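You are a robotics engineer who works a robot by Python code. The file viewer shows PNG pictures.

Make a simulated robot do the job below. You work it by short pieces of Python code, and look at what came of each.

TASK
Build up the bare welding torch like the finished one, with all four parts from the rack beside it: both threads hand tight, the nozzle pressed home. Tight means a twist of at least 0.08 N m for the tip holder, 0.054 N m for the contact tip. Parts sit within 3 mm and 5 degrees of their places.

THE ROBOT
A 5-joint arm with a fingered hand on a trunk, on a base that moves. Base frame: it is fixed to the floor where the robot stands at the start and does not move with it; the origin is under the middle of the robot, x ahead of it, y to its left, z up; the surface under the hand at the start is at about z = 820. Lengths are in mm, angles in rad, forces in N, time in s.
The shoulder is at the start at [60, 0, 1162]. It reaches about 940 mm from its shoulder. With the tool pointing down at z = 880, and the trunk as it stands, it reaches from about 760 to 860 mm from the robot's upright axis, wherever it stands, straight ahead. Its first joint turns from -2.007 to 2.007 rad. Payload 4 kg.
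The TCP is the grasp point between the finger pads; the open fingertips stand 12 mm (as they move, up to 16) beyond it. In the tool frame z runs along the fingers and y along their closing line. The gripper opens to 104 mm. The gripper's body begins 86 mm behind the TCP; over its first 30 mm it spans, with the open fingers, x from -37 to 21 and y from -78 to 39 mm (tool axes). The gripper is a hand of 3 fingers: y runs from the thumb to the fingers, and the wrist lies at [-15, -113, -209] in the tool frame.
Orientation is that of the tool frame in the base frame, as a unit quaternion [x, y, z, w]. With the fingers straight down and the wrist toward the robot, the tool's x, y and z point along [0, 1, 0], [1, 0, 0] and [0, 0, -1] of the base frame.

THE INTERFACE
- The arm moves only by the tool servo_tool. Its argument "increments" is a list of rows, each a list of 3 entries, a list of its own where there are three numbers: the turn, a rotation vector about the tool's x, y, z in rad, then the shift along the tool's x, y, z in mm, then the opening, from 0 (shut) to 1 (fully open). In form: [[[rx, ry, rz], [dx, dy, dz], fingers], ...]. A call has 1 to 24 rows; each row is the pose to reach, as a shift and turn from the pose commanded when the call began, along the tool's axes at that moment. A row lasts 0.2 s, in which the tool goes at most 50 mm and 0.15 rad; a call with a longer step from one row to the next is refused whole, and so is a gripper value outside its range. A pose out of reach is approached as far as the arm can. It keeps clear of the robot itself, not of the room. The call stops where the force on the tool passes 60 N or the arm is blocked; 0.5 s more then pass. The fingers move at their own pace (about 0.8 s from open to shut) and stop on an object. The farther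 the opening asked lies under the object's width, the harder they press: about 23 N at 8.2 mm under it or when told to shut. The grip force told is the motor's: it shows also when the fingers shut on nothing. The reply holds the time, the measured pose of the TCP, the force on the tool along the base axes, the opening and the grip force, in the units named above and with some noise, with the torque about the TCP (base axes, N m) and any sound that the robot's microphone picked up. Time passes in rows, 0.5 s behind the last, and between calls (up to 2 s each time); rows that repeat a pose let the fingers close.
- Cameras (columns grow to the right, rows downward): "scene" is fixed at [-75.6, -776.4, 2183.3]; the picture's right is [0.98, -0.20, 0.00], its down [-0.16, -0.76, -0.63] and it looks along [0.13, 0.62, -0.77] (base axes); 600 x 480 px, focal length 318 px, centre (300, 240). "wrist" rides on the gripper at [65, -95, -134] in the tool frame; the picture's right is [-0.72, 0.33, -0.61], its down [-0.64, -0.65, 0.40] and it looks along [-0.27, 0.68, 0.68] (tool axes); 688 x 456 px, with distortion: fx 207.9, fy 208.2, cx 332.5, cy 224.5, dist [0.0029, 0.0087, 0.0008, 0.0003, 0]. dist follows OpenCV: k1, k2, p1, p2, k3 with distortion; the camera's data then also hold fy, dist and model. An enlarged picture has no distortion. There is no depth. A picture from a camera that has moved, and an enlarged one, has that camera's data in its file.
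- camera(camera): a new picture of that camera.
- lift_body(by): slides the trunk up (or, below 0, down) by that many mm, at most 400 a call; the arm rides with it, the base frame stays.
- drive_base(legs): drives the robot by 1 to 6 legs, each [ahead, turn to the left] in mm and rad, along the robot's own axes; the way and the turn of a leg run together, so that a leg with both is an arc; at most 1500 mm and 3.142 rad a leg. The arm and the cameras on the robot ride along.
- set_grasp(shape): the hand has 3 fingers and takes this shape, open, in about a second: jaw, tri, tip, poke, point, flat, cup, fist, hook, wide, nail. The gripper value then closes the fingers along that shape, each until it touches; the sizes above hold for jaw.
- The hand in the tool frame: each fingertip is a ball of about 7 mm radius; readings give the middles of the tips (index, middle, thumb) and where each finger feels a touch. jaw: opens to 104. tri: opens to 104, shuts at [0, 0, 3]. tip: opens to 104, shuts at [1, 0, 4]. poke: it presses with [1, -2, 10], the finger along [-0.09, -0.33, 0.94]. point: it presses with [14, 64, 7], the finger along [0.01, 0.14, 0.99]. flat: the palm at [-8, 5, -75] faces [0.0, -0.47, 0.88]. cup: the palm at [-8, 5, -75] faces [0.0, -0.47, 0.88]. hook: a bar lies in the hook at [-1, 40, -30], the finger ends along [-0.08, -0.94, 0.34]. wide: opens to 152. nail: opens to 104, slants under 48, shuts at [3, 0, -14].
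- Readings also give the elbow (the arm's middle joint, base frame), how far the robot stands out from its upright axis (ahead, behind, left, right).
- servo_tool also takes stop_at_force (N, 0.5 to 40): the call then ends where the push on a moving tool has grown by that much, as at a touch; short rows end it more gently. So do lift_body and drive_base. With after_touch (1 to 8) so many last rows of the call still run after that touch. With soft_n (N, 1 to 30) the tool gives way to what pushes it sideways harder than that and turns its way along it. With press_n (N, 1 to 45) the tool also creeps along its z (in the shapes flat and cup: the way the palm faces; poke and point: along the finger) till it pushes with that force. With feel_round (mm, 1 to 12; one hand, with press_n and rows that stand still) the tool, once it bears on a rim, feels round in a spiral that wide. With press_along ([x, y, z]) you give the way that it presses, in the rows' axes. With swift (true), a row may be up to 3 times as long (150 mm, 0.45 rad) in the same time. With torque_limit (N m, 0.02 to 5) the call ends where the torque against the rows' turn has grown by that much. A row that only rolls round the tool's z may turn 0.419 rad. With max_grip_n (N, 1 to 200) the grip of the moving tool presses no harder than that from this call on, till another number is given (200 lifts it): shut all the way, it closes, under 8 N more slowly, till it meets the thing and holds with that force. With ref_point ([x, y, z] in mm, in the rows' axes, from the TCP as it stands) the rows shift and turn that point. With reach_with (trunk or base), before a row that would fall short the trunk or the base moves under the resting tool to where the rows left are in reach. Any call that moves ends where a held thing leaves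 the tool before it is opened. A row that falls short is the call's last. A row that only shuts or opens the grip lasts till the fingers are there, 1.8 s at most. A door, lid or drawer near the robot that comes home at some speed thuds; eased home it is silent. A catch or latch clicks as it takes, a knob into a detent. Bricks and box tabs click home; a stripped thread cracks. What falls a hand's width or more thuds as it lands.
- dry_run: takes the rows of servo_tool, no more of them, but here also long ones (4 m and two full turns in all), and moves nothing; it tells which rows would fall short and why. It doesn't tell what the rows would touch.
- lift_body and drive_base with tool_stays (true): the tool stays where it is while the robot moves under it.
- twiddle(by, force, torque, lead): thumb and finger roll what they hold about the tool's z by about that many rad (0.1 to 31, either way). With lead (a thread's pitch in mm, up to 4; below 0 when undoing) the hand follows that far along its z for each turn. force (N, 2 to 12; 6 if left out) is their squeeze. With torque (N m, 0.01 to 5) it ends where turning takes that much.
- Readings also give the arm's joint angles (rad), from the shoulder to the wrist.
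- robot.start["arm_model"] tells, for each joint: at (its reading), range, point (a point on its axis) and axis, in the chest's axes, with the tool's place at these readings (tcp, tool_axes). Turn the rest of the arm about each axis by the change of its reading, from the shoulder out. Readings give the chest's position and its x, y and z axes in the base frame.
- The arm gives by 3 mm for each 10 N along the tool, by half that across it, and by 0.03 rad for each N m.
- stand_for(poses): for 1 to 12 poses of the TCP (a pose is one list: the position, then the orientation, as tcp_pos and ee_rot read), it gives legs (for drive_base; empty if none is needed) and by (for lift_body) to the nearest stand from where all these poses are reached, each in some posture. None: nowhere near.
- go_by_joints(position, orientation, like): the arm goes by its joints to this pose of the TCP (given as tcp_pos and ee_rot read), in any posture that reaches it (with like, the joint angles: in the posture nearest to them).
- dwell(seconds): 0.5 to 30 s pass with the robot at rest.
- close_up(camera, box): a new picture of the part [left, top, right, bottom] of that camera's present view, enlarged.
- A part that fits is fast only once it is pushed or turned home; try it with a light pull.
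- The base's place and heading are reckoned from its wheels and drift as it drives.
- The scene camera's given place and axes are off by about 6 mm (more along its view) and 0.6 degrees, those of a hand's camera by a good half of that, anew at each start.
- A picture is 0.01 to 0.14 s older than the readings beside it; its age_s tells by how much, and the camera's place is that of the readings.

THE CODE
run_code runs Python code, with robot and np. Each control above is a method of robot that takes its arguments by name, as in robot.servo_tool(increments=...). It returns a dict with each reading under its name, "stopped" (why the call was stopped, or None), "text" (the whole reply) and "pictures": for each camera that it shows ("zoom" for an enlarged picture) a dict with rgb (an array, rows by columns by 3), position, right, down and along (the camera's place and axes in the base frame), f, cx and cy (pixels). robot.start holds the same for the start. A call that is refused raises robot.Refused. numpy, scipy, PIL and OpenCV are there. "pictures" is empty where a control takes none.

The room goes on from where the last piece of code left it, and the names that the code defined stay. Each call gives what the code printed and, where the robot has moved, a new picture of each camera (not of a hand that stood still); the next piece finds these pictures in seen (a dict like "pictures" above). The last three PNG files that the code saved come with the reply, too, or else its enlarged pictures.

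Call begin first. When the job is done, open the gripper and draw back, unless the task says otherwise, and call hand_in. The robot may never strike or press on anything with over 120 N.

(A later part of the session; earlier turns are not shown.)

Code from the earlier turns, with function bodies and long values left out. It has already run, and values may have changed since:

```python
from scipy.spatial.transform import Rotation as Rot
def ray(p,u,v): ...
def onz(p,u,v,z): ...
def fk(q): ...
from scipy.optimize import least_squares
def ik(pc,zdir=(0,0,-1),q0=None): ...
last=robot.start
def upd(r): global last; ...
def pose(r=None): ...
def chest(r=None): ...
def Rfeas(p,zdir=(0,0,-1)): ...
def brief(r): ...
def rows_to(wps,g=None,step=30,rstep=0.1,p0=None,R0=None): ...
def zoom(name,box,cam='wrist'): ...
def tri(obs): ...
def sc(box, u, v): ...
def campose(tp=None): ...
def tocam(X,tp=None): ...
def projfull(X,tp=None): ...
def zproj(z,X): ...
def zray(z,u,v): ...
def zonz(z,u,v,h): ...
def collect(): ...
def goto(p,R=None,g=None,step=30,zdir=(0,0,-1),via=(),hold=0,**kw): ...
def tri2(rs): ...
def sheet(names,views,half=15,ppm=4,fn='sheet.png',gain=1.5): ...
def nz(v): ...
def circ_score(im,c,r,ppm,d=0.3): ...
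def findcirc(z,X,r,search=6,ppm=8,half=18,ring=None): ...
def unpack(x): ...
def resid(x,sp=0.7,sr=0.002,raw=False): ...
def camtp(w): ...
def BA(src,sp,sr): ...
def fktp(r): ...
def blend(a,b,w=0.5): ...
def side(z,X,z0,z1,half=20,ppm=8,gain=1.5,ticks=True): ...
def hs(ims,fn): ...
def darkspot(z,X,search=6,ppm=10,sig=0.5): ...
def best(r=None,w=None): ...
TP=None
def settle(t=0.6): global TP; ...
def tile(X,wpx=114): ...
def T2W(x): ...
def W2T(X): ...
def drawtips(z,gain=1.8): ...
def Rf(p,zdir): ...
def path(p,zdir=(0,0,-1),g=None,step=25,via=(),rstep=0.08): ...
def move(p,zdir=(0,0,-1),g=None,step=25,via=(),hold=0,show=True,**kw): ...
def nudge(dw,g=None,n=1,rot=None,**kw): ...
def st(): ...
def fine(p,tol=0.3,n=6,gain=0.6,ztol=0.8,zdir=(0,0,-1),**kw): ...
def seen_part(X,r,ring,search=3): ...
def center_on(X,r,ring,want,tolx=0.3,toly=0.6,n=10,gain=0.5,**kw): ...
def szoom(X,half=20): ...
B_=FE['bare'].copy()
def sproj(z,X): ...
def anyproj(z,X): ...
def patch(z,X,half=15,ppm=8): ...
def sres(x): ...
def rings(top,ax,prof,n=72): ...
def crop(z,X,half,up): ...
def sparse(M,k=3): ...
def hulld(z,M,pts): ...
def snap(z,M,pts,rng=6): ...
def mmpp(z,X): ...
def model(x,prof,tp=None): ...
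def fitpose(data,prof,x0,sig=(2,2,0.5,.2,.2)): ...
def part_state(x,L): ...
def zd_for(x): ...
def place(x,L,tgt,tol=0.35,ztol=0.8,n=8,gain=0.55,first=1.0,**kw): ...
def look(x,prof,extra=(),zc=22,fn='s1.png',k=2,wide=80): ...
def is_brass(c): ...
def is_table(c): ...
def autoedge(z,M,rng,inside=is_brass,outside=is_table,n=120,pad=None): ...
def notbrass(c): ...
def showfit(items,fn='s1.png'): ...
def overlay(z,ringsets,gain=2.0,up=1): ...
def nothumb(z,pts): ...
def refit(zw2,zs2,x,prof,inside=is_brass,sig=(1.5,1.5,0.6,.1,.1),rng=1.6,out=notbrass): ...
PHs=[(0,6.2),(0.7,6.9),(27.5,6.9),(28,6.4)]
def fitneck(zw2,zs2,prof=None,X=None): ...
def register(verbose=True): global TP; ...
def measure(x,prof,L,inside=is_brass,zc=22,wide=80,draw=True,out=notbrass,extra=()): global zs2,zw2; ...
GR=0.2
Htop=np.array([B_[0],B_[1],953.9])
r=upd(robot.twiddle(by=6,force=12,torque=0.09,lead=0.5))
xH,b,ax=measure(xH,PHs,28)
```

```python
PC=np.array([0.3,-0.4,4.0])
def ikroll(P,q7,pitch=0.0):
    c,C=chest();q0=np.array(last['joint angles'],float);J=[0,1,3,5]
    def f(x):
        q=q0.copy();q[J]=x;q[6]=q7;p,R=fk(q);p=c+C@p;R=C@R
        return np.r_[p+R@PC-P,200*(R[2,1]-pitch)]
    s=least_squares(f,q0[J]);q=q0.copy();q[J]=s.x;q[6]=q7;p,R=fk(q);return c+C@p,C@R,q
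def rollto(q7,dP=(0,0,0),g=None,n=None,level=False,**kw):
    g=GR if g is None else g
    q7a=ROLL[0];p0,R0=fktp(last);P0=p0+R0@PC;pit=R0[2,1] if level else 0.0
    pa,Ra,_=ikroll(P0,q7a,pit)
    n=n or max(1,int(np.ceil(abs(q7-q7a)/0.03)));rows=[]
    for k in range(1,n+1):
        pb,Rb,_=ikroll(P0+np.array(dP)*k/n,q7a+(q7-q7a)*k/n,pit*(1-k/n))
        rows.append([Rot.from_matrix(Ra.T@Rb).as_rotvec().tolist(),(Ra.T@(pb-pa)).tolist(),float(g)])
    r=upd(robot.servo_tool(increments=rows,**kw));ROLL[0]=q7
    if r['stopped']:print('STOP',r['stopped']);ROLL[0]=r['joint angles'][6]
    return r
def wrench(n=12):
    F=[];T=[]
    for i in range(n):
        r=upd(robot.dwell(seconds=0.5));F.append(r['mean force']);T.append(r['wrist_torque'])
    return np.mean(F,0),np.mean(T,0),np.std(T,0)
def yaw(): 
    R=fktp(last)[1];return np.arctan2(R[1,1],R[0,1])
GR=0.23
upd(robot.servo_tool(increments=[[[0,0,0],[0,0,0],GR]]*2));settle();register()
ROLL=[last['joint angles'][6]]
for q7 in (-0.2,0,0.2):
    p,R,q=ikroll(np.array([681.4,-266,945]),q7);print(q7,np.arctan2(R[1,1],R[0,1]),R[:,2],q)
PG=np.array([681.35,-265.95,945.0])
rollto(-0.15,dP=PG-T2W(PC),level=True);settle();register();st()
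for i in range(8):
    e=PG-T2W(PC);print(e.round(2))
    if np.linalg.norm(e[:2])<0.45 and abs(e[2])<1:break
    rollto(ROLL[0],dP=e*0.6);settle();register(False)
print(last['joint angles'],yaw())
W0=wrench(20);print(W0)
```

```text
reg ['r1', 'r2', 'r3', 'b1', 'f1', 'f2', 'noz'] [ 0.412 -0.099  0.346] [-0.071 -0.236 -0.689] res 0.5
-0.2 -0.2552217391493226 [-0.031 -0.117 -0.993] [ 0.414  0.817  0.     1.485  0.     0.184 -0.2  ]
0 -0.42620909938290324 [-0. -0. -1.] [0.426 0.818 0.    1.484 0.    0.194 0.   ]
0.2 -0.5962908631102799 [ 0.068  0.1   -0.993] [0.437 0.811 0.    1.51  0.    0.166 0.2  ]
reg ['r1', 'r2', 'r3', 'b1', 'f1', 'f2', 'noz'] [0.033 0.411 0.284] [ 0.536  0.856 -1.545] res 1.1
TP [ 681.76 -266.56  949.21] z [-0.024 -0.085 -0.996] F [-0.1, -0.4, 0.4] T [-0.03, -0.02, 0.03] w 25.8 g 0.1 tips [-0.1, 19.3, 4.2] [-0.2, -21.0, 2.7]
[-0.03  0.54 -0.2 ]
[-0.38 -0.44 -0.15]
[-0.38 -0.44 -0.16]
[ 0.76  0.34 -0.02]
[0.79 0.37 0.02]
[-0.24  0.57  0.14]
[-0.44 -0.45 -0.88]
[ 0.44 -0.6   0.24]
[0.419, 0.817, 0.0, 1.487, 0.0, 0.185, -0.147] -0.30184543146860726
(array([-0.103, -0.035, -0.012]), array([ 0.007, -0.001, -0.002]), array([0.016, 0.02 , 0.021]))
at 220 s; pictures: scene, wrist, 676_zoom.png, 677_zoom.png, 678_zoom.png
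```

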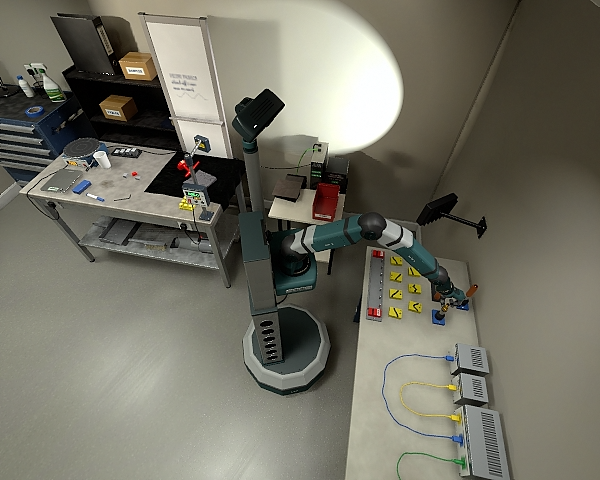

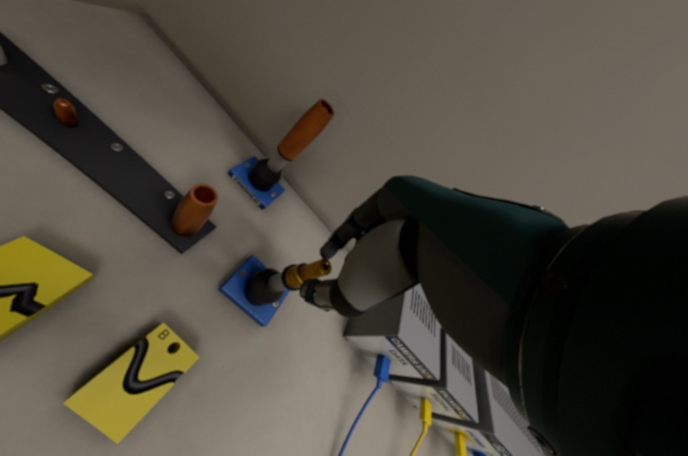

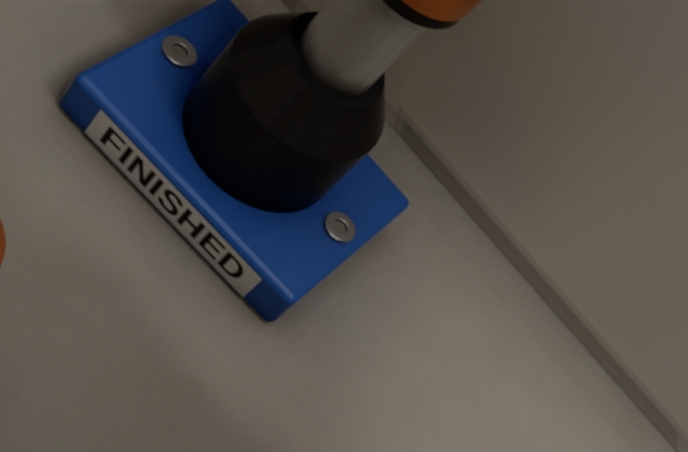

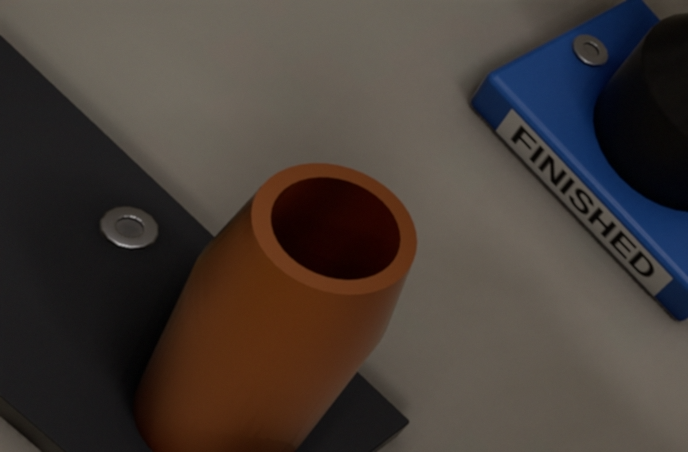

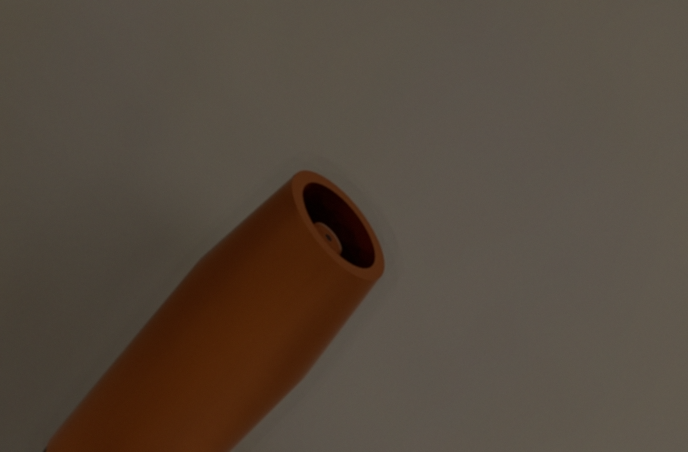

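```python
def rep(tag,n=10):
    F,T,S=wrench(n);p,R=fktp(last)
    Tz=T[2]-np.cross(np.r_[B_[:2]-p[:2],0]/1000,F)[2]
    print(tag,'yaw %.3f'%yaw(),'F',F.round(1),'T',T.round(3),'Tz %.3f'%Tz,'g',last['gripper_force'],'tips',last['fingertips'][0],last['fingertips'][2],'touch',last.get('touch'),last.get('sound',''))
    return Tz,F
GR=0.0
r=upd(robot.servo_tool(increments=[[[0,0,0],[0,0,0],0.0]]*3,max_grip_n=20));print(r['text'])
rep('grip')
for k in range(8):
    r=rollto(ROLL[0]+0.04,n=2)
    Tz,F=rep('q7 %.2f'%ROLL[0])
    if Tz>0.105 or np.linalg.norm(F)>12 or r['stopped']:break
settle();zw2,zs2=look(xH,PHs)
```

```text
clock: 222.0
tcp_pos: [680.4, -267.8, 948.4]
ee_rot: [0.806, 0.59, -0.035, 0.028]
contact_force: [-1.7, 0.6, 0.7]
mean force: [-1.03, -0.71, 0.37]
wrist_torque: [-0.01, 0.01, -0.03]
width: 9.5
gripper_force: 20.2
shape: tip
fingertips: [[3.2, 10.9, 4.0], [-9.3, -3.7, -55.5], [1.2, -11.8, 2.9]]
touch: [[2.8, 6.1, 4.4], -, [2.4, -6.6, 3.1]]
joint angles: [0.421, 0.817, 0.0, 1.487, 0.0, 0.183, -0.147]
elbow: [308.2, -114.5, 1366.5]
joints allow a turn about the tool's z of: [0.0, 0.0]
trunk travel left (down, up): [-675.0, 315.0]
robot x, y, heading: [0.3, 0.6, 0.003]
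stands out: [724.0, 286.0, 326.0, 326.0]
chest position: [-0.1, -1.2, 1162.4]
chest axes: [[1.0, -0.0003, 0.0003], [0.0003, 1.0, 0.0002], [-0.0003, -0.0002, 1.0]]
grip yaw -0.304 F [-3.7 -2.5  0.3] T [-0.023 -0.013 -0.019] Tz -0.025 g 20.0 tips [3.2, 10.9, 4.0] [1.6, -11.6, 3.8] touch [[3.1, 7.1, 3.9], None, [1.8, -6.7, 3.5]] 
q7 -0.11 yaw -0.333 F [-4.9 -3.8  0.4] T [-0.02  -0.005  0.042] Tz 0.039 g 20.0 tips [3.2, 10.9, 4.0] [2.7, -11.7, 3.1] touch [[2.6, 7.3, 3.2], None, [3.0, -6.8, 3.4]] 
q7 -0.07 yaw -0.366 F [-3.1 -2.2  0.2] T [-0.001 -0.001  0.044] Tz 0.049 g 12.5 tips [1.1, 9.8, 4.0] [4.0, -11.3, 2.7] touch [[0.3, 7.1, 2.4], None, [2.4, -7.2, 2.9]] 
q7 -0.03 yaw -0.403 F [0.5 3.2 0.2] T [ 0.01   0.004 -0.008] Tz -0.012 g 19.8 tips [2.3, 9.1, 2.9] [-0.1, -10.8, 2.8] touch [[0.4, 6.4, 2.5], None, [-1.0, -5.9, 3.1]] 
q7 0.01 yaw -0.438 F [ 6.   6.3 -0. ] T [ 0.021 -0.019  0.032] Tz 0.037 g 20.2 tips [1.9, 7.1, 1.4] [8.4, 3.9, -1.9] touch [[1.6, 3.2, 3.1], None, None] 
q7 0.05 yaw -0.473 F [12.4  6.2  0.1] T [ 0.006 -0.021  0.019] Tz 0.020 g 19.9 tips [1.9, 7.1, 1.4] [8.4, 3.9, -1.9] touch [[1.7, 3.1, 2.3], None, None]
at 257 s; pictures: scene, wrist, s1.png
```

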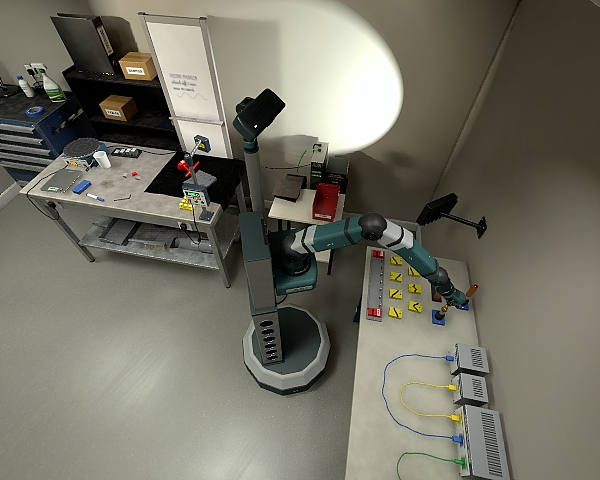

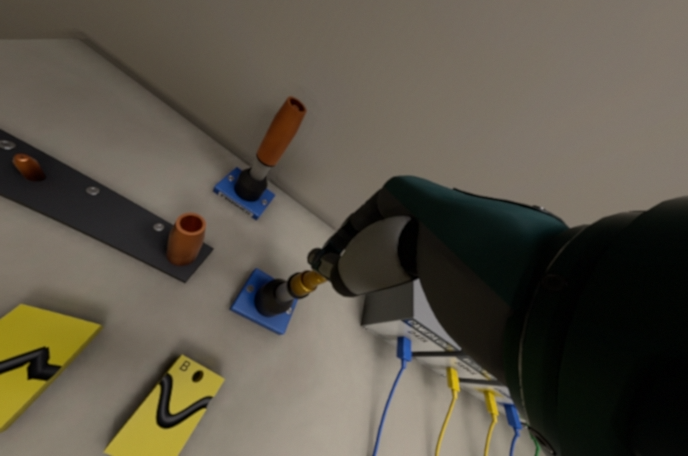

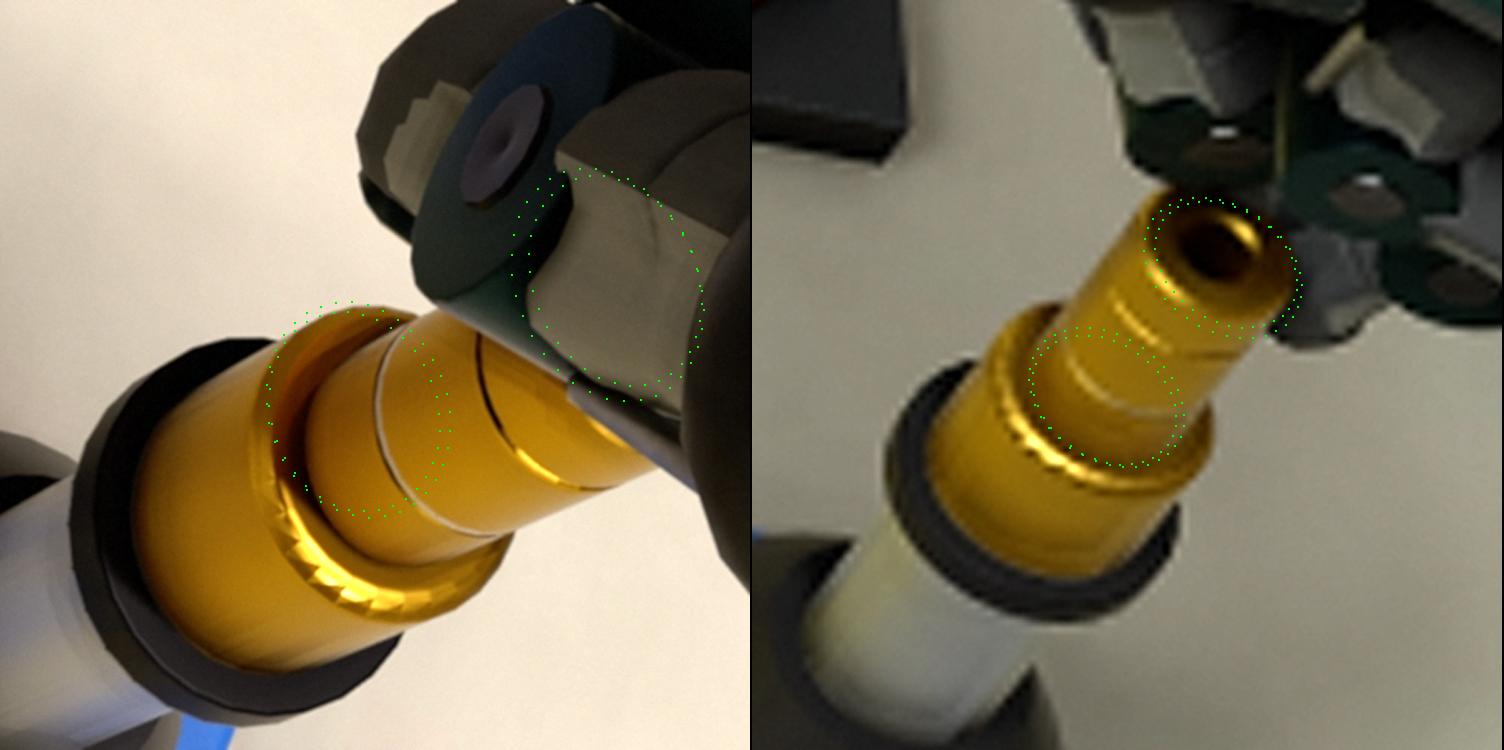

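```python
register();print(W2T([B_[0],B_[1],945]));st()
R=TP[1]
nudge(R@np.array([3,2.5,0]),n=2,max_grip_n=4);st();print(last.get('touch'))
nudge(R@np.array([2,0,0])+[0,0,28],n=7,stop_at_force=10);st()
GR=0.3
rollto(0.0);settle();register();st()
r=upd(robot.set_grasp(shape='tri'));print(r['text'])
for g in (0.3,0.2,0.12):
    r=upd(robot.servo_tool(increments=[[[0,0,0],[0,0,0],g]]*3));print(r['width'],r['fingertips'])
settle();z=tile(T2W([0,0,10]),114);ims=[drawtips(z),szoom(T2W([0,0,10]),16)['rgb']];hs(ims,'s1.png')
```

```text
reg ['r1', 'r2', 'r3', 'b1', 'f1', 'f2', 'noz'] [ 1.044 -0.072  0.764] [-0.817 -0.163  0.245] res 0.8
[-3.075 -3.27   2.526]
TP [ 685.64 -264.87  947.65] z [ 0.021  0.026 -0.999] F [12.3, 6.8, 0.0] T [-0.02, -0.02, 0.03] w 6.5 g 20.2 tips [1.9, 7.1, 1.4] [8.4, 3.9, -1.9]
TP [ 688.01 -264.06  948.25] z [ 0.024  0.027 -0.999] F [7.0, 3.7, -1.1] T [0.02, 0.02, -0.08] w 3.8 g 4.3 tips [0.6, 6.9, 2.9] [6.5, 2.9, 0.1]
[None, None, [1.8, -1.6, 2.0]]
STOP stopped in row 6: the held thing left the tool; the commanded pose is now the measured one [1.1, 0.5, 0.5]
TP [ 687.66 -263.93  964.09] z [ 0.022  0.028 -0.999] F [0.8, 0.7, 3.0] T [0.04, 0.01, 0.01] w 0.0 g 4.2 tips [1.9, 6.8, 3.9] [1.8, -3.8, 2.1]
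reg ['r1', 'r2', 'r3', 'b1', 'f1', 'f2', 'noz'] [ 0.549 -0.469  0.719] [ 0.284 -0.232 -0.769] res 0.8
TP [ 686.   -264.6   963.75] z [ 0.008  0.004 -1.   ] F [1.0, -0.5, 0.6] T [-0.01, -0.02, -0.03] w 29.0 g 0.0 tips [-0.4, 22.4, 4.1] [0.2, -23.9, 2.2]
clock: 262.8
tcp_pos: [684.7, -264.0, 963.5]
ee_rot: [0.842, 0.539, 0.004, 0.0]
contact_force: [0.5, 0.3, 0.4]
wrist_torque: [0.02, 0.02, 0.01]
width: 95.4
gripper_force: 0.0
shape: tri
fingertips: [[8.2, 57.1, 2.8], [-9.4, 53.3, 4.5], [0.3, -58.1, 1.8]]
joint angles: [0.422, 0.798, 0.0, 1.475, 0.0, 0.218, 0.01]
elbow: [305.7, -109.5, 1371.5]
trunk travel left (down, up): [-675.0, 315.0]
robot x, y, heading: [0.3, 0.6, 0.003]
stands out: [752.0, 286.0, 326.0, 326.0]
chest position: [0.7, 0.0, 1162.2]
chest axes: [[1.0, 0.0, -0.0001], [0.0, 1.0, 0.0], [0.0001, 0.0, 1.0]]
33.4 [[9.5, 22.1, 3.6], [-8.8, 22.2, 3.0], [0.2, -24.3, 2.7]]
22.0 [[9.2, 17.7, 4.4], [-8.1, 17.2, 4.4], [-0.2, -18.3, 1.8]]
11.0 [[9.1, 13.8, 3.6], [-8.8, 12.5, 4.7], [0.4, -14.5, 2.4]]
at 269 s; pictures: scene, wrist, s1.png
```

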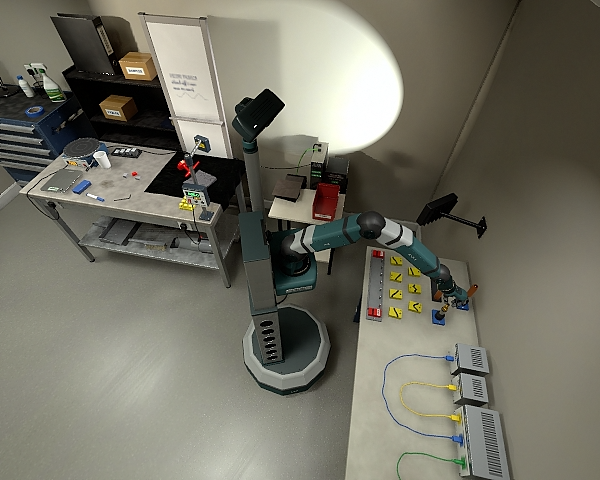

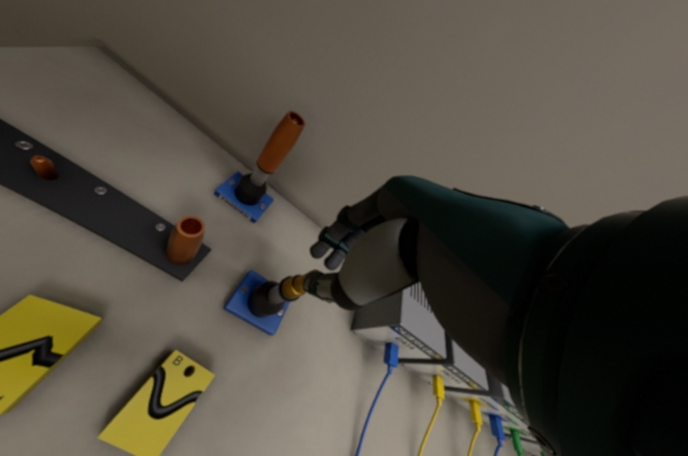

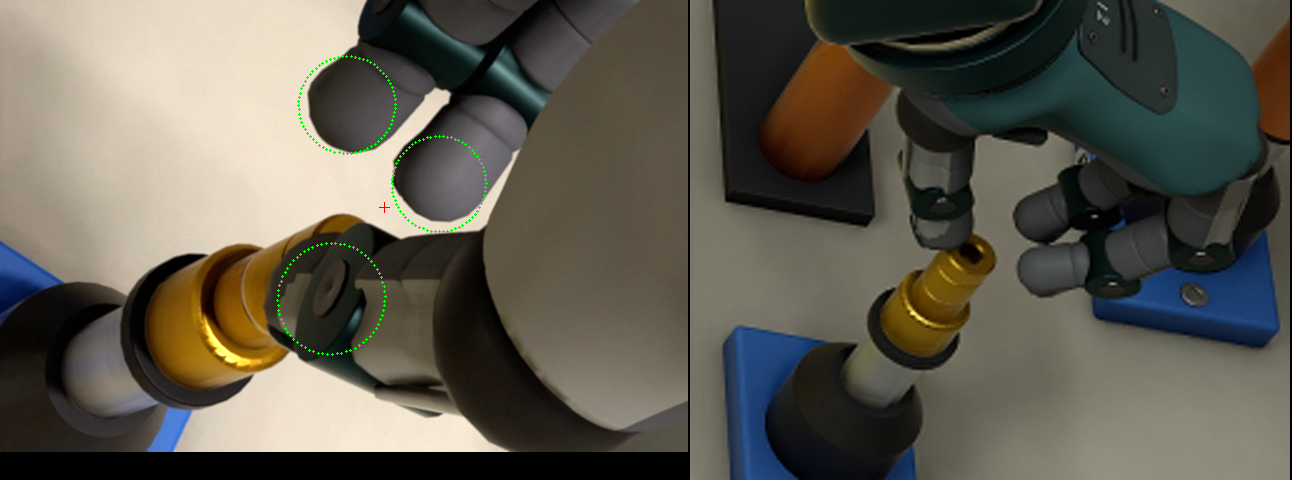

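```python
GR=0.26
upd(robot.servo_tool(increments=[[[0,0,0],[0,0,0],GR]]*2,max_grip_n=20));settle();register()
PC=np.array([0.2,1.6,3.5]);PG=np.array([681.35,-265.95,944.5])
ROLL=[last['joint angles'][6]]
e=PG-T2W(PC);rollto(-0.2,dP=[e[0],e[1],0],level=True);settle();register()
e=PG-T2W(PC);rollto(ROLL[0],dP=e,n=5,stop_at_force=5);settle();register();st()
def centre(tol=0.5,n=8):
    for i in range(n):
        e=PG-T2W(PC);print(e.round(2),end=' ')
        if np.linalg.norm(e[:2])<tol and abs(e[2])<1:break
        rollto(ROLL[0],dP=e*0.55);settle();register(False)
    print()
centre()
GR=0.0
r=upd(robot.servo_tool(increments=[[[0,0,0],[0,0,0],0.0]]*3,max_grip_n=15));print(r['text'])
rep('grip',5)
settle();z=tile(T2W([0,0,10]),90);ims=[drawtips(z),szoom(T2W([0,0,10]),13)['rgb']];hs(ims,'s1.png')
```

```text
reg ['r1', 'r2', 'r3', 'b1', 'f1', 'f2', 'noz'] [ 0.543 -0.448  0.714] [ 0.237 -0.283 -0.796] res 0.9
reg ['r1', 'r2', 'r3', 'b1', 'f1', 'f2', 'noz'] [-0.422  0.314  0.536] [ 0.04  -0.247 -0.186] res 0.6
reg ['r1', 'r2', 'r3', 'b1', 'f1', 'f2', 'noz'] [-0.539 -1.359  0.102] [-0.255  0.032 -1.188] res 0.5
TP [ 679.72 -265.66  948.11] z [-0.027 -0.121 -0.992] F [-0.4, 0.8, 0.5] T [0.0, -0.04, 0.01] w 25.0 g 0.0 tips [8.4, 20.3, 4.2] [0.6, -22.1, 3.3]
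[ 0.13  0.35 -0.12] 
clock: 278.0
tcp_pos: [679.9, -265.0, 946.4]
ee_rot: [0.79, 0.61, -0.047, 0.039]
contact_force: [-0.7, 4.1, -0.9]
mean force: [0.59, 0.96, 0.02]
wrist_torque: [0.05, -0.01, 0.07]
width: 3.8
gripper_force: 14.9
shape: tri
fingertips: [[9.9, 6.9, 4.6], [-8.5, 8.7, 4.1], [-0.5, -11.5, 3.0]]
touch: [[6.2, 5.0, 5.2], [-6.0, 4.8, 2.9], [-0.2, -5.6, 2.5]]
joint angles: [0.417, 0.813, 0.0, 1.497, 0.0, 0.171, -0.202]
elbow: [306.7, -109.1, 1369.1]
joints allow a turn about the tool's z of: [0.0, 0.0]
trunk travel left (down, up): [-675.0, 315.0]
robot x, y, heading: [0.3, 0.6, 0.003]
stands out: [728.0, 286.0, 326.0, 326.0]
chest position: [0.8, 0.3, 1162.2]
chest axes: [[1.0, 0.0003, -0.0002], [-0.0003, 1.0, -0.0003], [0.0002, 0.0003, 1.0]]
grip yaw -0.254 F [-0.4  3.8 -0.2] T [ 0.038 -0.034  0.028] Tz 0.025 g 14.8 tips [9.6, 6.8, 4.4] [-0.5, -11.5, 3.0] touch [[5.5, 5.2, 5.3], [-5.3, 5.7, 3.0], [0.2, -6.3, 3.1]]
at 281 s; pictures: scene, wrist, s1.png
```

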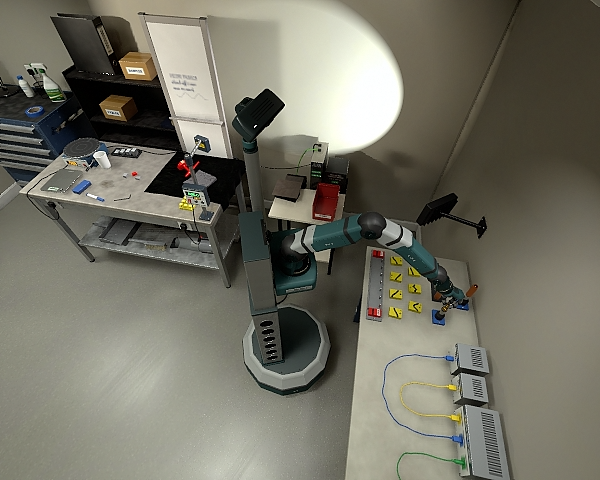

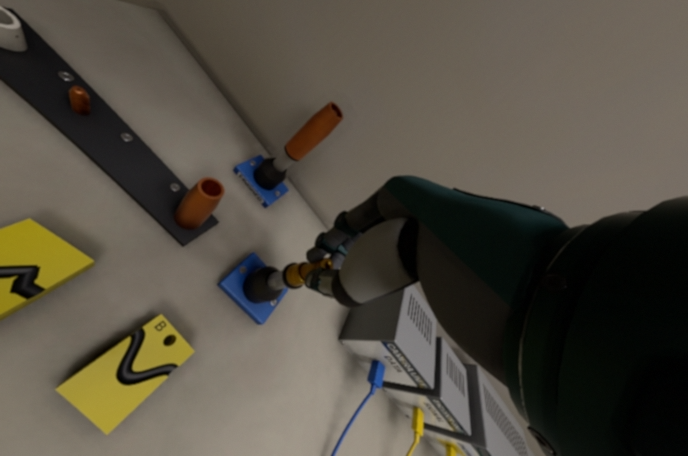

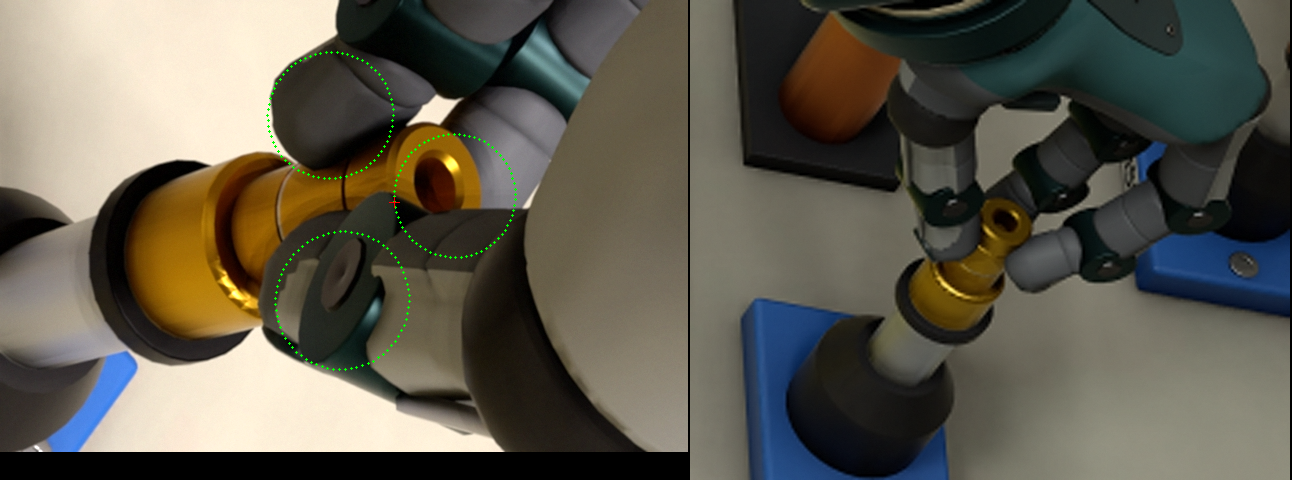

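```python
F=np.array([-0.4,3.8,0]);log=[]
for k in range(10):
    r=rollto(ROLL[0]+0.04,n=2,dP=np.clip(F*0.12,-0.8,0.8))
    Tz,F=rep('q7 %.2f'%ROLL[0],6);log.append(Tz)
    t=last.get('touch') or [None]
    if Tz>0.105 or np.linalg.norm(F)>12 or r['stopped'] or t[-1] is None or abs(last['fingertips'][2][0])>4:break
settle();z=tile(T2W([0,0,10]),90);ims=[drawtips(z),szoom(T2W([0,0,10]),13)['rgb']];hs(ims,'s1.png')
```

```text
q7 -0.16 yaw -0.286 F [-0.4  2.   0.1] T [ 0.008 -0.022  0.028] Tz 0.028 g 15.9 tips [9.2, 6.8, 3.9] [-0.5, -11.5, 3.0] touch [[5.4, 5.2, 4.9], [-6.8, 6.0, 3.3], [0.2, -5.8, 3.3]] 
q7 -0.12 yaw -0.316 F [-0.1  2.9 -0.1] T [ 0.027 -0.018  0.062] Tz 0.058 g 14.7 tips [9.1, 6.4, 5.3] [-0.2, -11.3, 3.3] touch [[5.2, 4.9, 5.2], [-6.1, 6.4, 3.3], [-0.7, -6.0, 2.6]] 
q7 -0.08 yaw -0.357 F [1.  2.5 0.1] T [ 0.015 -0.033  0.05 ] Tz 0.044 g 15.2 tips [10.1, 5.5, 4.3] [-0.6, -11.3, 3.2] touch [[5.8, 5.2, 5.4], [-5.4, 6.4, 3.0], [-0.1, -5.9, 2.8]] 
q7 -0.04 yaw -0.389 F [-0.4  2.   0. ] T [-0.028 -0.022  0.062] Tz 0.060 g 15.0 tips [9.2, 6.3, 4.0] [-0.6, -11.3, 3.2] touch [[5.7, 3.9, 4.3], [-6.0, 5.9, 4.3], [-0.1, -5.4, 3.0]] 
q7 0.00 yaw -0.422 F [-0.1  3.   0. ] T [-0.022 -0.017  0.042] Tz 0.039 g 15.1 tips [9.0, 5.8, 4.8] [-0.6, -11.3, 3.2] touch [[5.0, 3.8, 4.7], [-5.8, 6.4, 3.2], [-0.2, -6.3, 2.7]] 
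q7 0.04 yaw -0.454 F [ 1.2 -0.3  0. ] T [-0.073 -0.022  0.03 ] Tz 0.028 g 15.0 tips [9.0, 5.8, 4.8] [-0.2, -11.1, 2.5] touch [[5.0, 4.0, 4.4], [-5.2, 7.6, 6.1], [-1.1, -6.3, 2.8]] 
q7 0.08 yaw -0.487 F [ 2.7  0.3 -0.1] T [-0.065 -0.03   0.028] Tz 0.020 g 14.8 tips [9.4, 4.8, 5.7] [-0.2, -10.2, 3.1] touch [[6.0, 4.2, 4.2], [-5.4, 7.0, 7.2], [-1.9, -4.9, 3.3]] 
q7 0.12 yaw -0.520 F [ 2.4  0.8 -0.1] T [-0.055 -0.03   0.055] Tz 0.047 g 15.0 tips [8.7, 4.2, 3.9] [-0.5, -9.7, 2.2] touch [[5.2, 3.1, 3.1], [-5.6, 7.7, 6.8], [-1.2, -4.3, 1.9]] 
q7 0.16 yaw -0.556 F [ 0.   1.2 -0.1] T [-0.098  0.015  0.02 ] Tz 0.018 g 14.8 tips [9.2, 4.8, 3.8] [-0.5, -9.7, 2.2] touch [[5.9, 4.2, 4.5], [-5.7, 8.2, 8.4], [0.2, -4.4, 3.1]] 
q7 0.20 yaw -0.588 F [-0.1  1.9 -0. ] T [-0.083 -0.022  0.055] Tz 0.052 g 15.0 tips [9.4, 4.4, 4.1] [-0.5, -9.7, 2.2] touch [[4.5, 3.9, 3.5], [-6.0, 6.2, 8.1], [-1.4, -5.8, 2.8]]
at 320 s; pictures: scene, wrist, s1.png
```

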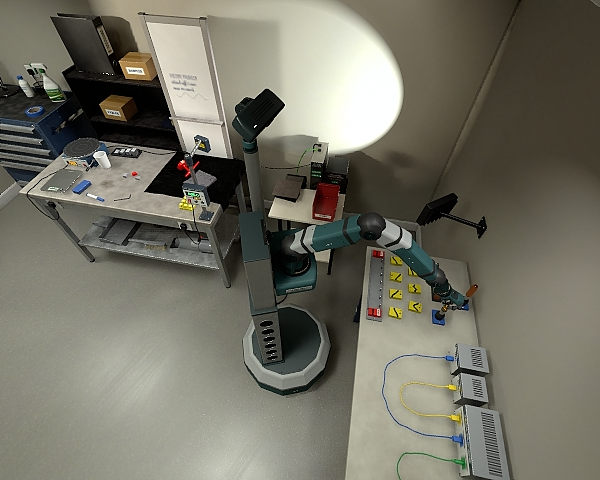

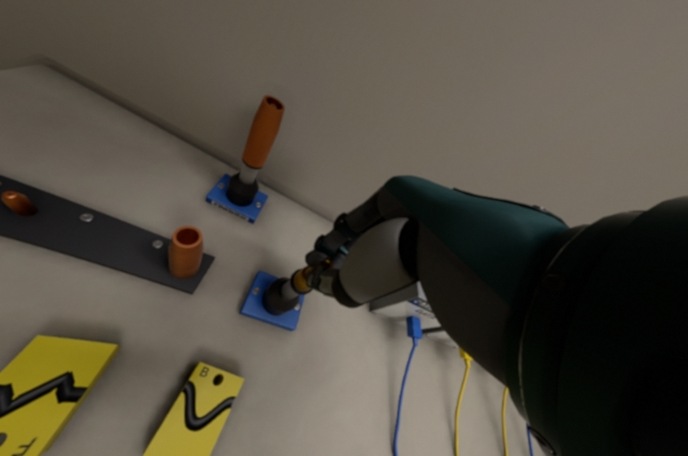

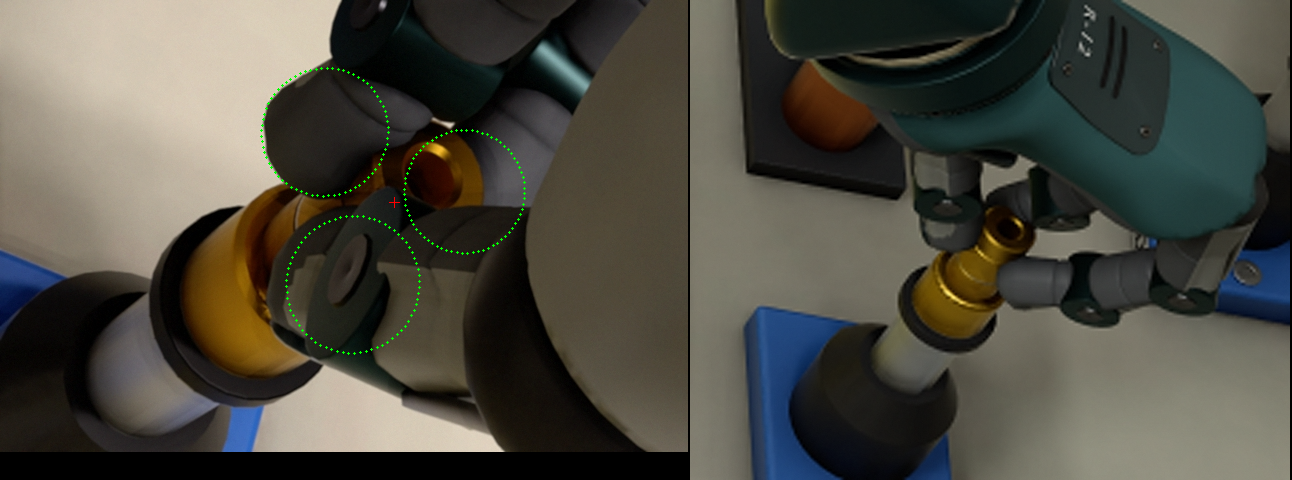

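```python
def regrip(q7,force,gopen=0.24):
    global GR
    GR=gopen
    upd(robot.servo_tool(increments=[[[0,0,0],[0,0,0],GR]]*2));settle();register(False)
    ROLL[0]=last['joint angles'][6]
    rollto(q7,dP=PG-T2W(PC),level=True);settle();register(False);centre()
    GR=0.0
    r=upd(robot.servo_tool(increments=[[[0,0,0],[0,0,0],0.0]],max_grip_n=force));line(r)
def line(r): print('t',r['clock'],'q7',r['joint angles'][6],'F',r['contact_force'],'T',r['wrist_torque'],'g',r['gripper_force'],'tips',r['fingertips'],r['stopped'] or '',r.get('sound',''))
PC=np.array([0.0,1.2,3.5])
regrip(-0.15,200)
r=rollto(0.0,n=2);line(r)
for i in range(6):line(upd(robot.dwell(seconds=0.5)))
r=rollto(0.15,n=2);line(r)
for i in range(6):line(upd(robot.dwell(seconds=0.5)))
settle();z=tile(T2W([0,0,10]),90);ims=[drawtips(z),szoom(T2W([0,0,10]),13)['rgb']];hs(ims,'s1.png')
```

```text
[-0.62 -0.58 -0.31] [-0.61 -0.56 -0.34] [ 0.51  0.23 -0.17] [ 0.51  0.24 -0.16] [-0.61 -0.01  0.54] [-0.62 -0.02  0.56] [ 0.36 -0.36 -0.22] [ 0.36 -0.36 -0.19] 
t 335.5 q7 -0.143 F [-0.4, 2.9, 1.1] T [0.0, 0.0, 0.0] g 22.7 tips [[7.7, 7.9, 4.0], [-8.9, 9.1, 3.0], [-0.4, -9.2, 1.7]]  
t 336.3 q7 0.003 F [-0.7, 1.1, 1.5] T [-0.03, -0.05, 0.09] g 22.9 tips [[7.6, 7.3, 3.1], [-8.9, 9.1, 3.0], [-0.7, -9.7, 2.3]]  
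t 336.8 q7 0.003 F [0.2, 2.4, -0.1] T [-0.06, -0.04, 0.08] g 23.3 tips [[7.6, 7.3, 3.1], [-8.9, 9.1, 3.0], [-0.7, -9.7, 2.3]]  
t 337.3 q7 0.003 F [-0.2, 2.8, 0.4] T [-0.07, -0.05, 0.03] g 22.7 tips [[7.6, 7.3, 3.1], [-8.9, 9.1, 3.0], [-0.7, -9.7, 2.3]]  
t 337.8 q7 0.003 F [0.4, 3.7, 0.4] T [-0.08, -0.07, 0.05] g 23.0 tips [[7.6, 7.3, 3.1], [-8.9, 9.1, 3.0], [-0.7, -9.7, 2.3]]  
t 338.3 q7 0.003 F [0.5, 2.9, -0.1] T [-0.07, -0.02, 0.05] g 23.1 tips [[7.6, 7.3, 3.1], [-8.9, 9.1, 3.0], [-0.7, -9.7, 2.3]]  
t 338.8 q7 0.003 F [0.0, 3.4, 0.2] T [-0.08, -0.03, 0.09] g 23.0 tips [[7.6, 7.3, 3.1], [-8.9, 9.1, 3.0], [-0.7, -9.7, 2.3]]  
t 339.3 q7 0.003 F [0.1, 3.3, 0.2] T [-0.06, 0.02, 0.06] g 23.2 tips [[7.6, 7.3, 3.1], [-8.9, 9.1, 3.0], [-0.7, -9.7, 2.3]]  
t 340.1 q7 0.147 F [1.2, 4.3, 0.3] T [-0.18, -0.02, 0.05] g 23.0 tips [[9.1, 7.7, 3.0], [-7.8, 10.2, 4.0], [0.5, -10.9, 1.9]]  
t 340.6 q7 0.147 F [1.4, 4.8, -0.3] T [-0.17, 0.03, 0.07] g 23.1 tips [[9.1, 7.7, 3.0], [-7.8, 10.2, 4.0], [0.5, -10.9, 1.9]]  
t 341.1 q7 0.147 F [2.3, 5.6, 0.4] T [-0.15, -0.02, 0.06] g 23.6 tips [[9.1, 7.7, 3.0], [-7.8, 10.2, 4.0], [0.5, -10.9, 1.9]]  
t 341.6 q7 0.147 F [1.9, 6.4, 0.5] T [-0.2, -0.03, 0.05] g 23.4 tips [[9.1, 7.7, 3.0], [-7.8, 10.2, 4.0], [0.5, -10.9, 1.9]]  
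t 342.1 q7 0.147 F [1.1, 6.3, 0.5] T [-0.19, -0.01, 0.06] g 22.7 tips [[9.1, 7.7, 3.0], [-7.8, 10.2, 4.0], [0.5, -10.9, 1.9]]  
t 342.7 q7 0.147 F [1.6, 5.3, 0.2] T [-0.17, -0.04, 0.04] g 22.7 tips [[9.1, 7.7, 3.0], [-7.8, 10.2, 4.0], [0.5, -10.9, 1.9]]  
t 343.2 q7 0.148 F [-0.2, 6.8, -0.3] T [-0.05, -0.02, 0.07] g 23.1 tips [[9.5, 6.6, 2.5], [-9.9, 8.1, 3.2], [-0.1, -9.9, 2.4]]
at 344 s; pictures: scene, wrist, s1.png
```

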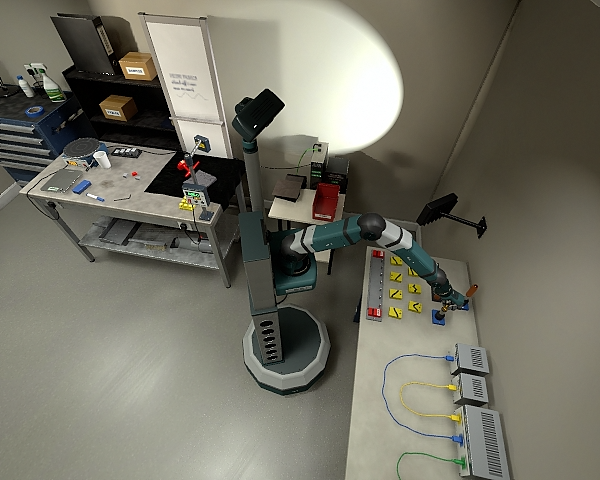

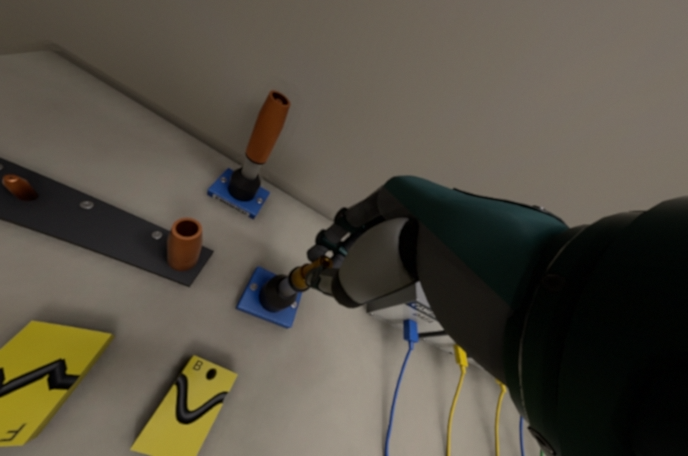

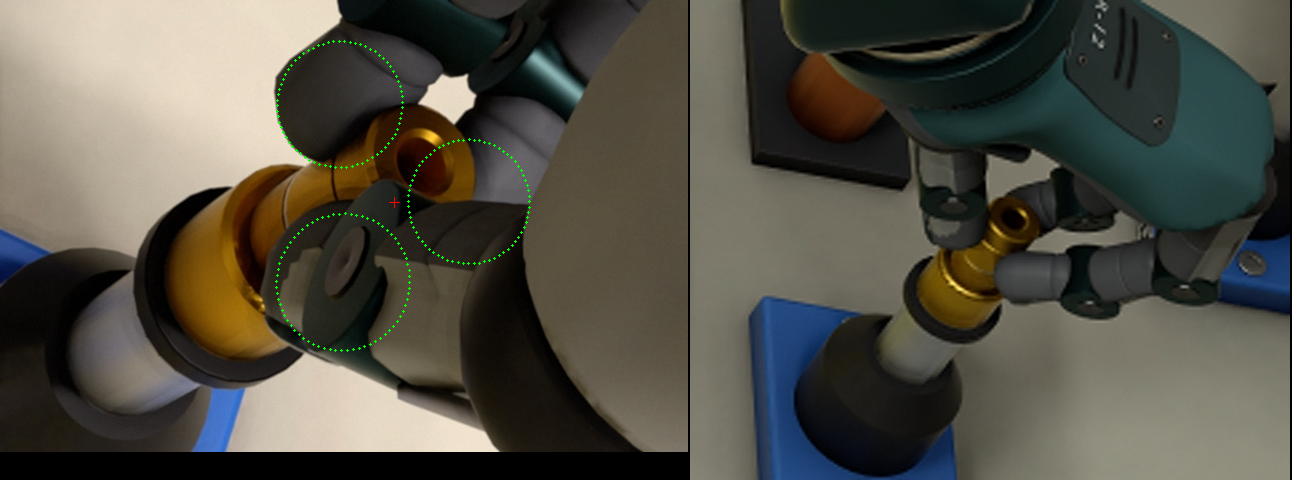

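```python
def stroke(a=-0.15,b=0.15,force=200,limit=0.11,nst=3,nread=8,gopen=0.24):
    regrip(a,force,gopen);out=[]
    for q in np.linspace(a,b,nst+1)[1:]:
        r=rollto(q,n=2)
        F,T,S=wrench(nread);p,R=fktp(last);Tz=T[2]-np.cross(np.r_[B_[:2]-p[:2],0]/1000,F)[2];out.append(Tz)
        print('  q7 %.2f'%q,'F',F.round(1),'T',T.round(3),'Tz %.3f'%Tz,'g',last['gripper_force'],last['fingertips'],r.get('sound',''),r['stopped'] or '')
        if Tz>limit or np.linalg.norm(F)>14 or abs(last['fingertips'][2][0])>4.5:break
    return out
for i in range(3):
    o=stroke()
    if max(o)>0.11 or len(o)<3:break
settle();z=tile(T2W([0,0,10]),90);ims=[drawtips(z),szoom(T2W([0,0,10]),13)['rgb']];hs(ims,'s1.png')
```

```text
[-0.99 -0.63 -0.46] [-0.89  0.43 -0.3 ] [-0.33  0.25 -0.03] 
t 353.0 q7 -0.15 F [-0.8, -0.4, 0.3] T [-0.02, -0.04, -0.02] g 23.3 tips [[8.2, 8.5, 4.2], [-9.1, 8.5, 3.1], [0.6, -10.8, 1.9]]  
  q7 -0.05 F [-0.3  1.  -0.1] T [-0.041 -0.036  0.062] Tz 0.062 g 22.9 [[8.5, 7.1, 4.0], [-9.9, 8.8, 3.3], [-2.0, -12.0, 1.9]]  
  q7 0.05 F [ 0.   2.8 -0.1] T [-0.084 -0.048  0.04 ] Tz 0.039 g 23.0 [[8.2, 7.4, 3.3], [-9.9, 8.8, 3.3], [-0.1, -11.2, 2.1]]  
  q7 0.15 F [0.8 6.3 0.1] T [-0.108 -0.039  0.058] Tz 0.050 g 22.9 [[8.8, 6.4, 2.6], [-9.9, 8.8, 3.3], [-0.1, -11.2, 2.1]]  
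[ 0.84 -0.55 -0.23] [-0.13 -0.36 -0.05] 
t 374.6 q7 -0.14 F [-0.4, -0.5, 0.3] T [0.02, 0.0, 0.01] g 15.5 tips [[9.2, 8.9, 3.8], [-9.5, 10.1, 3.0], [0.2, -12.6, 1.9]]  
  q7 -0.05 F [-2.3  1.1 -0.1] T [-0.047 -0.015  0.008] Tz 0.008 g 23.0 [[9.0, 8.0, 3.2], [-9.0, 9.3, 2.9], [-1.0, -8.1, 2.1]]  
  q7 0.05 F [-1.8  4.3  0. ] T [-0.097 -0.029  0.062] Tz 0.058 g 23.2 [[8.3, 7.8, 2.6], [-9.0, 9.3, 2.9], [-2.0, -10.3, 1.2]]  
  q7 0.15 F [0.5 5.4 0. ] T [-0.17   0.01   0.088] Tz 0.076 g 22.9 [[8.3, 7.8, 2.6], [-9.0, 9.3, 2.9], [-1.3, -10.1, 1.8]]  
[-0.36 -1.06 -0.19] [-0.23 -0.06  0.06] 
t 397.2 q7 -0.14 F [0.5, -0.2, 0.2] T [-0.02, -0.03, 0.03] g 15.8 tips [[8.5, 6.7, 4.6], [-9.2, 8.5, 3.6], [-0.6, -10.9, 3.0]]  
  q7 -0.05 F [-4.2 -1.8  0. ] T [-0.009  0.006  0.025] Tz 0.039 g 23.4 [[10.2, 7.4, 4.2], [-11.1, 3.5, 1.3], [0.0, -10.2, 1.6]]  
  q7 0.05 F [-3.2 -2.2  0.1] T [-0.075  0.029  0.044] Tz 0.057 g 22.7 [[10.2, 7.4, 4.2], [-11.1, 3.0, 2.9], [0.0, -10.2, 1.6]]  
  q7 0.15 F [-5.4  1.9  0.1] T [-0.059  0.055  0.016] Tz 0.015 g 23.0 [[10.9, 7.3, 4.7], [-11.8, 2.1, 1.6], [0.8, -9.2, 2.2]]
at 412 s; pictures: scene, wrist, s1.png
```

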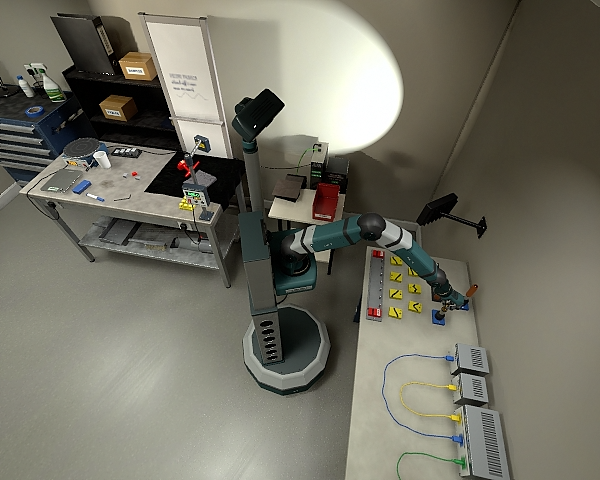

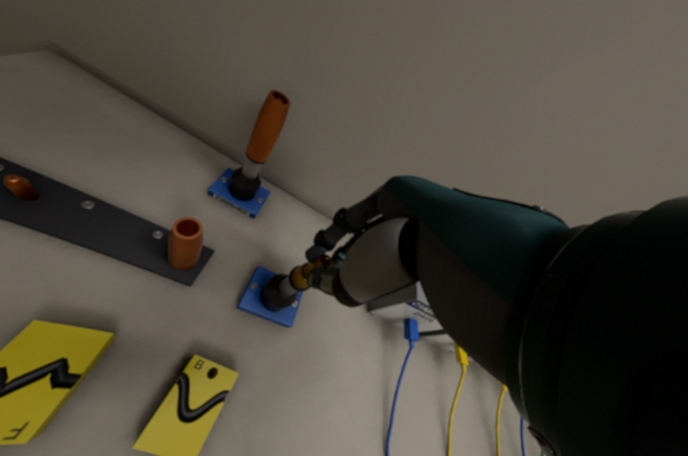

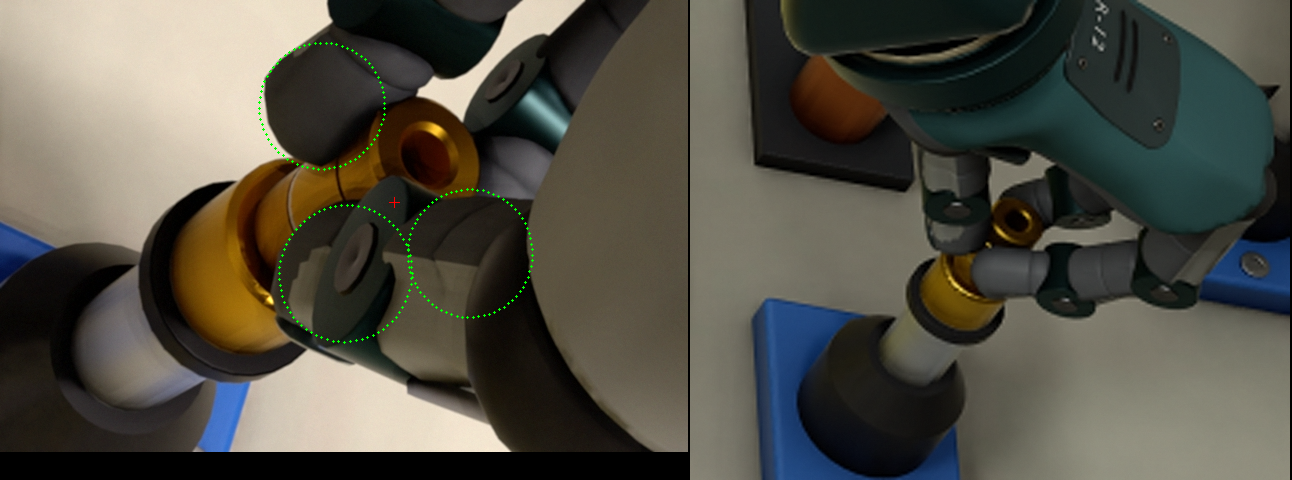

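```python
GR=0.3
upd(robot.servo_tool(increments=[[[0,0,0],[0,0,0],GR]]*2));settle();register(False)
ROLL[0]=last['joint angles'][6]
rollto(0.0,dP=PG+[0,0,22]-T2W(PC),level=True,n=6);settle()
upd(robot.set_grasp(shape='tip'));GR=0.24
upd(robot.servo_tool(increments=[[[0,0,0],[0,0,0],GR]]*2));settle();register(False)
PC=np.array([0.1,-0.5,3.6]);PG=np.array([681.35,-265.95,945.0])
rollto(0.0,dP=PG-T2W(PC),n=6,stop_at_force=5);settle();register(False);centre(0.45,10);st()
for tq in (0.05,0.065,0.08):
    r=upd(robot.twiddle(by=5,force=12,torque=tq,lead=0.1));print(tq,r['text'].split('chest axes')[1].split('\n',1)[1].replace('\n',' | '),r['clock'],r['wrist_torque'],r['width'])
    if 'wrist' in (r['stopped'] or ''):break
settle();xH,b,ax=measure(np.r_[W2T(Htop),0,0],PHs,28);st()
```

```text
[-0.66  0.08  0.51] [ 0.2  -0.11  0.56] 
TP [ 681.54 -266.14  948.04] z [ 0.006  0.002 -1.   ] F [0.8, 0.5, -0.2] T [0.0, 0.02, -0.01] w 21.5 g 0.0 tips [0.4, 18.0, 4.2] [0.2, -20.2, 3.9]
0.05 fingers rolled: 0.419 | strokes: 1 | stopped: the twist at the wrist rose to the torque asked for 429.4 [0.03, 0.0, 0.02] 17.2
x [ 0.04  -0.601 -4.783  0.003 -0.017] 52 53 res 0.6
   end [ 681.23 -265.73  925.86] rel [-0.16  0.32 -7.16] axis [-0.007  0.011 -1.   ] tips [1.1, 15.7, 4.6] [-0.2, -16.6, 3.3]
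TP [ 681.99 -266.33  949.08] z [ 0.007  0.001 -1.   ] F [-0.2, 0.9, -0.5] T [0.01, 0.02, 0.04] w 16.9 g 0.2 tips [1.1, 15.7, 4.6] [-0.2, -16.6, 3.3]
at 430 s; pictures: scene, wrist, s1.png
```

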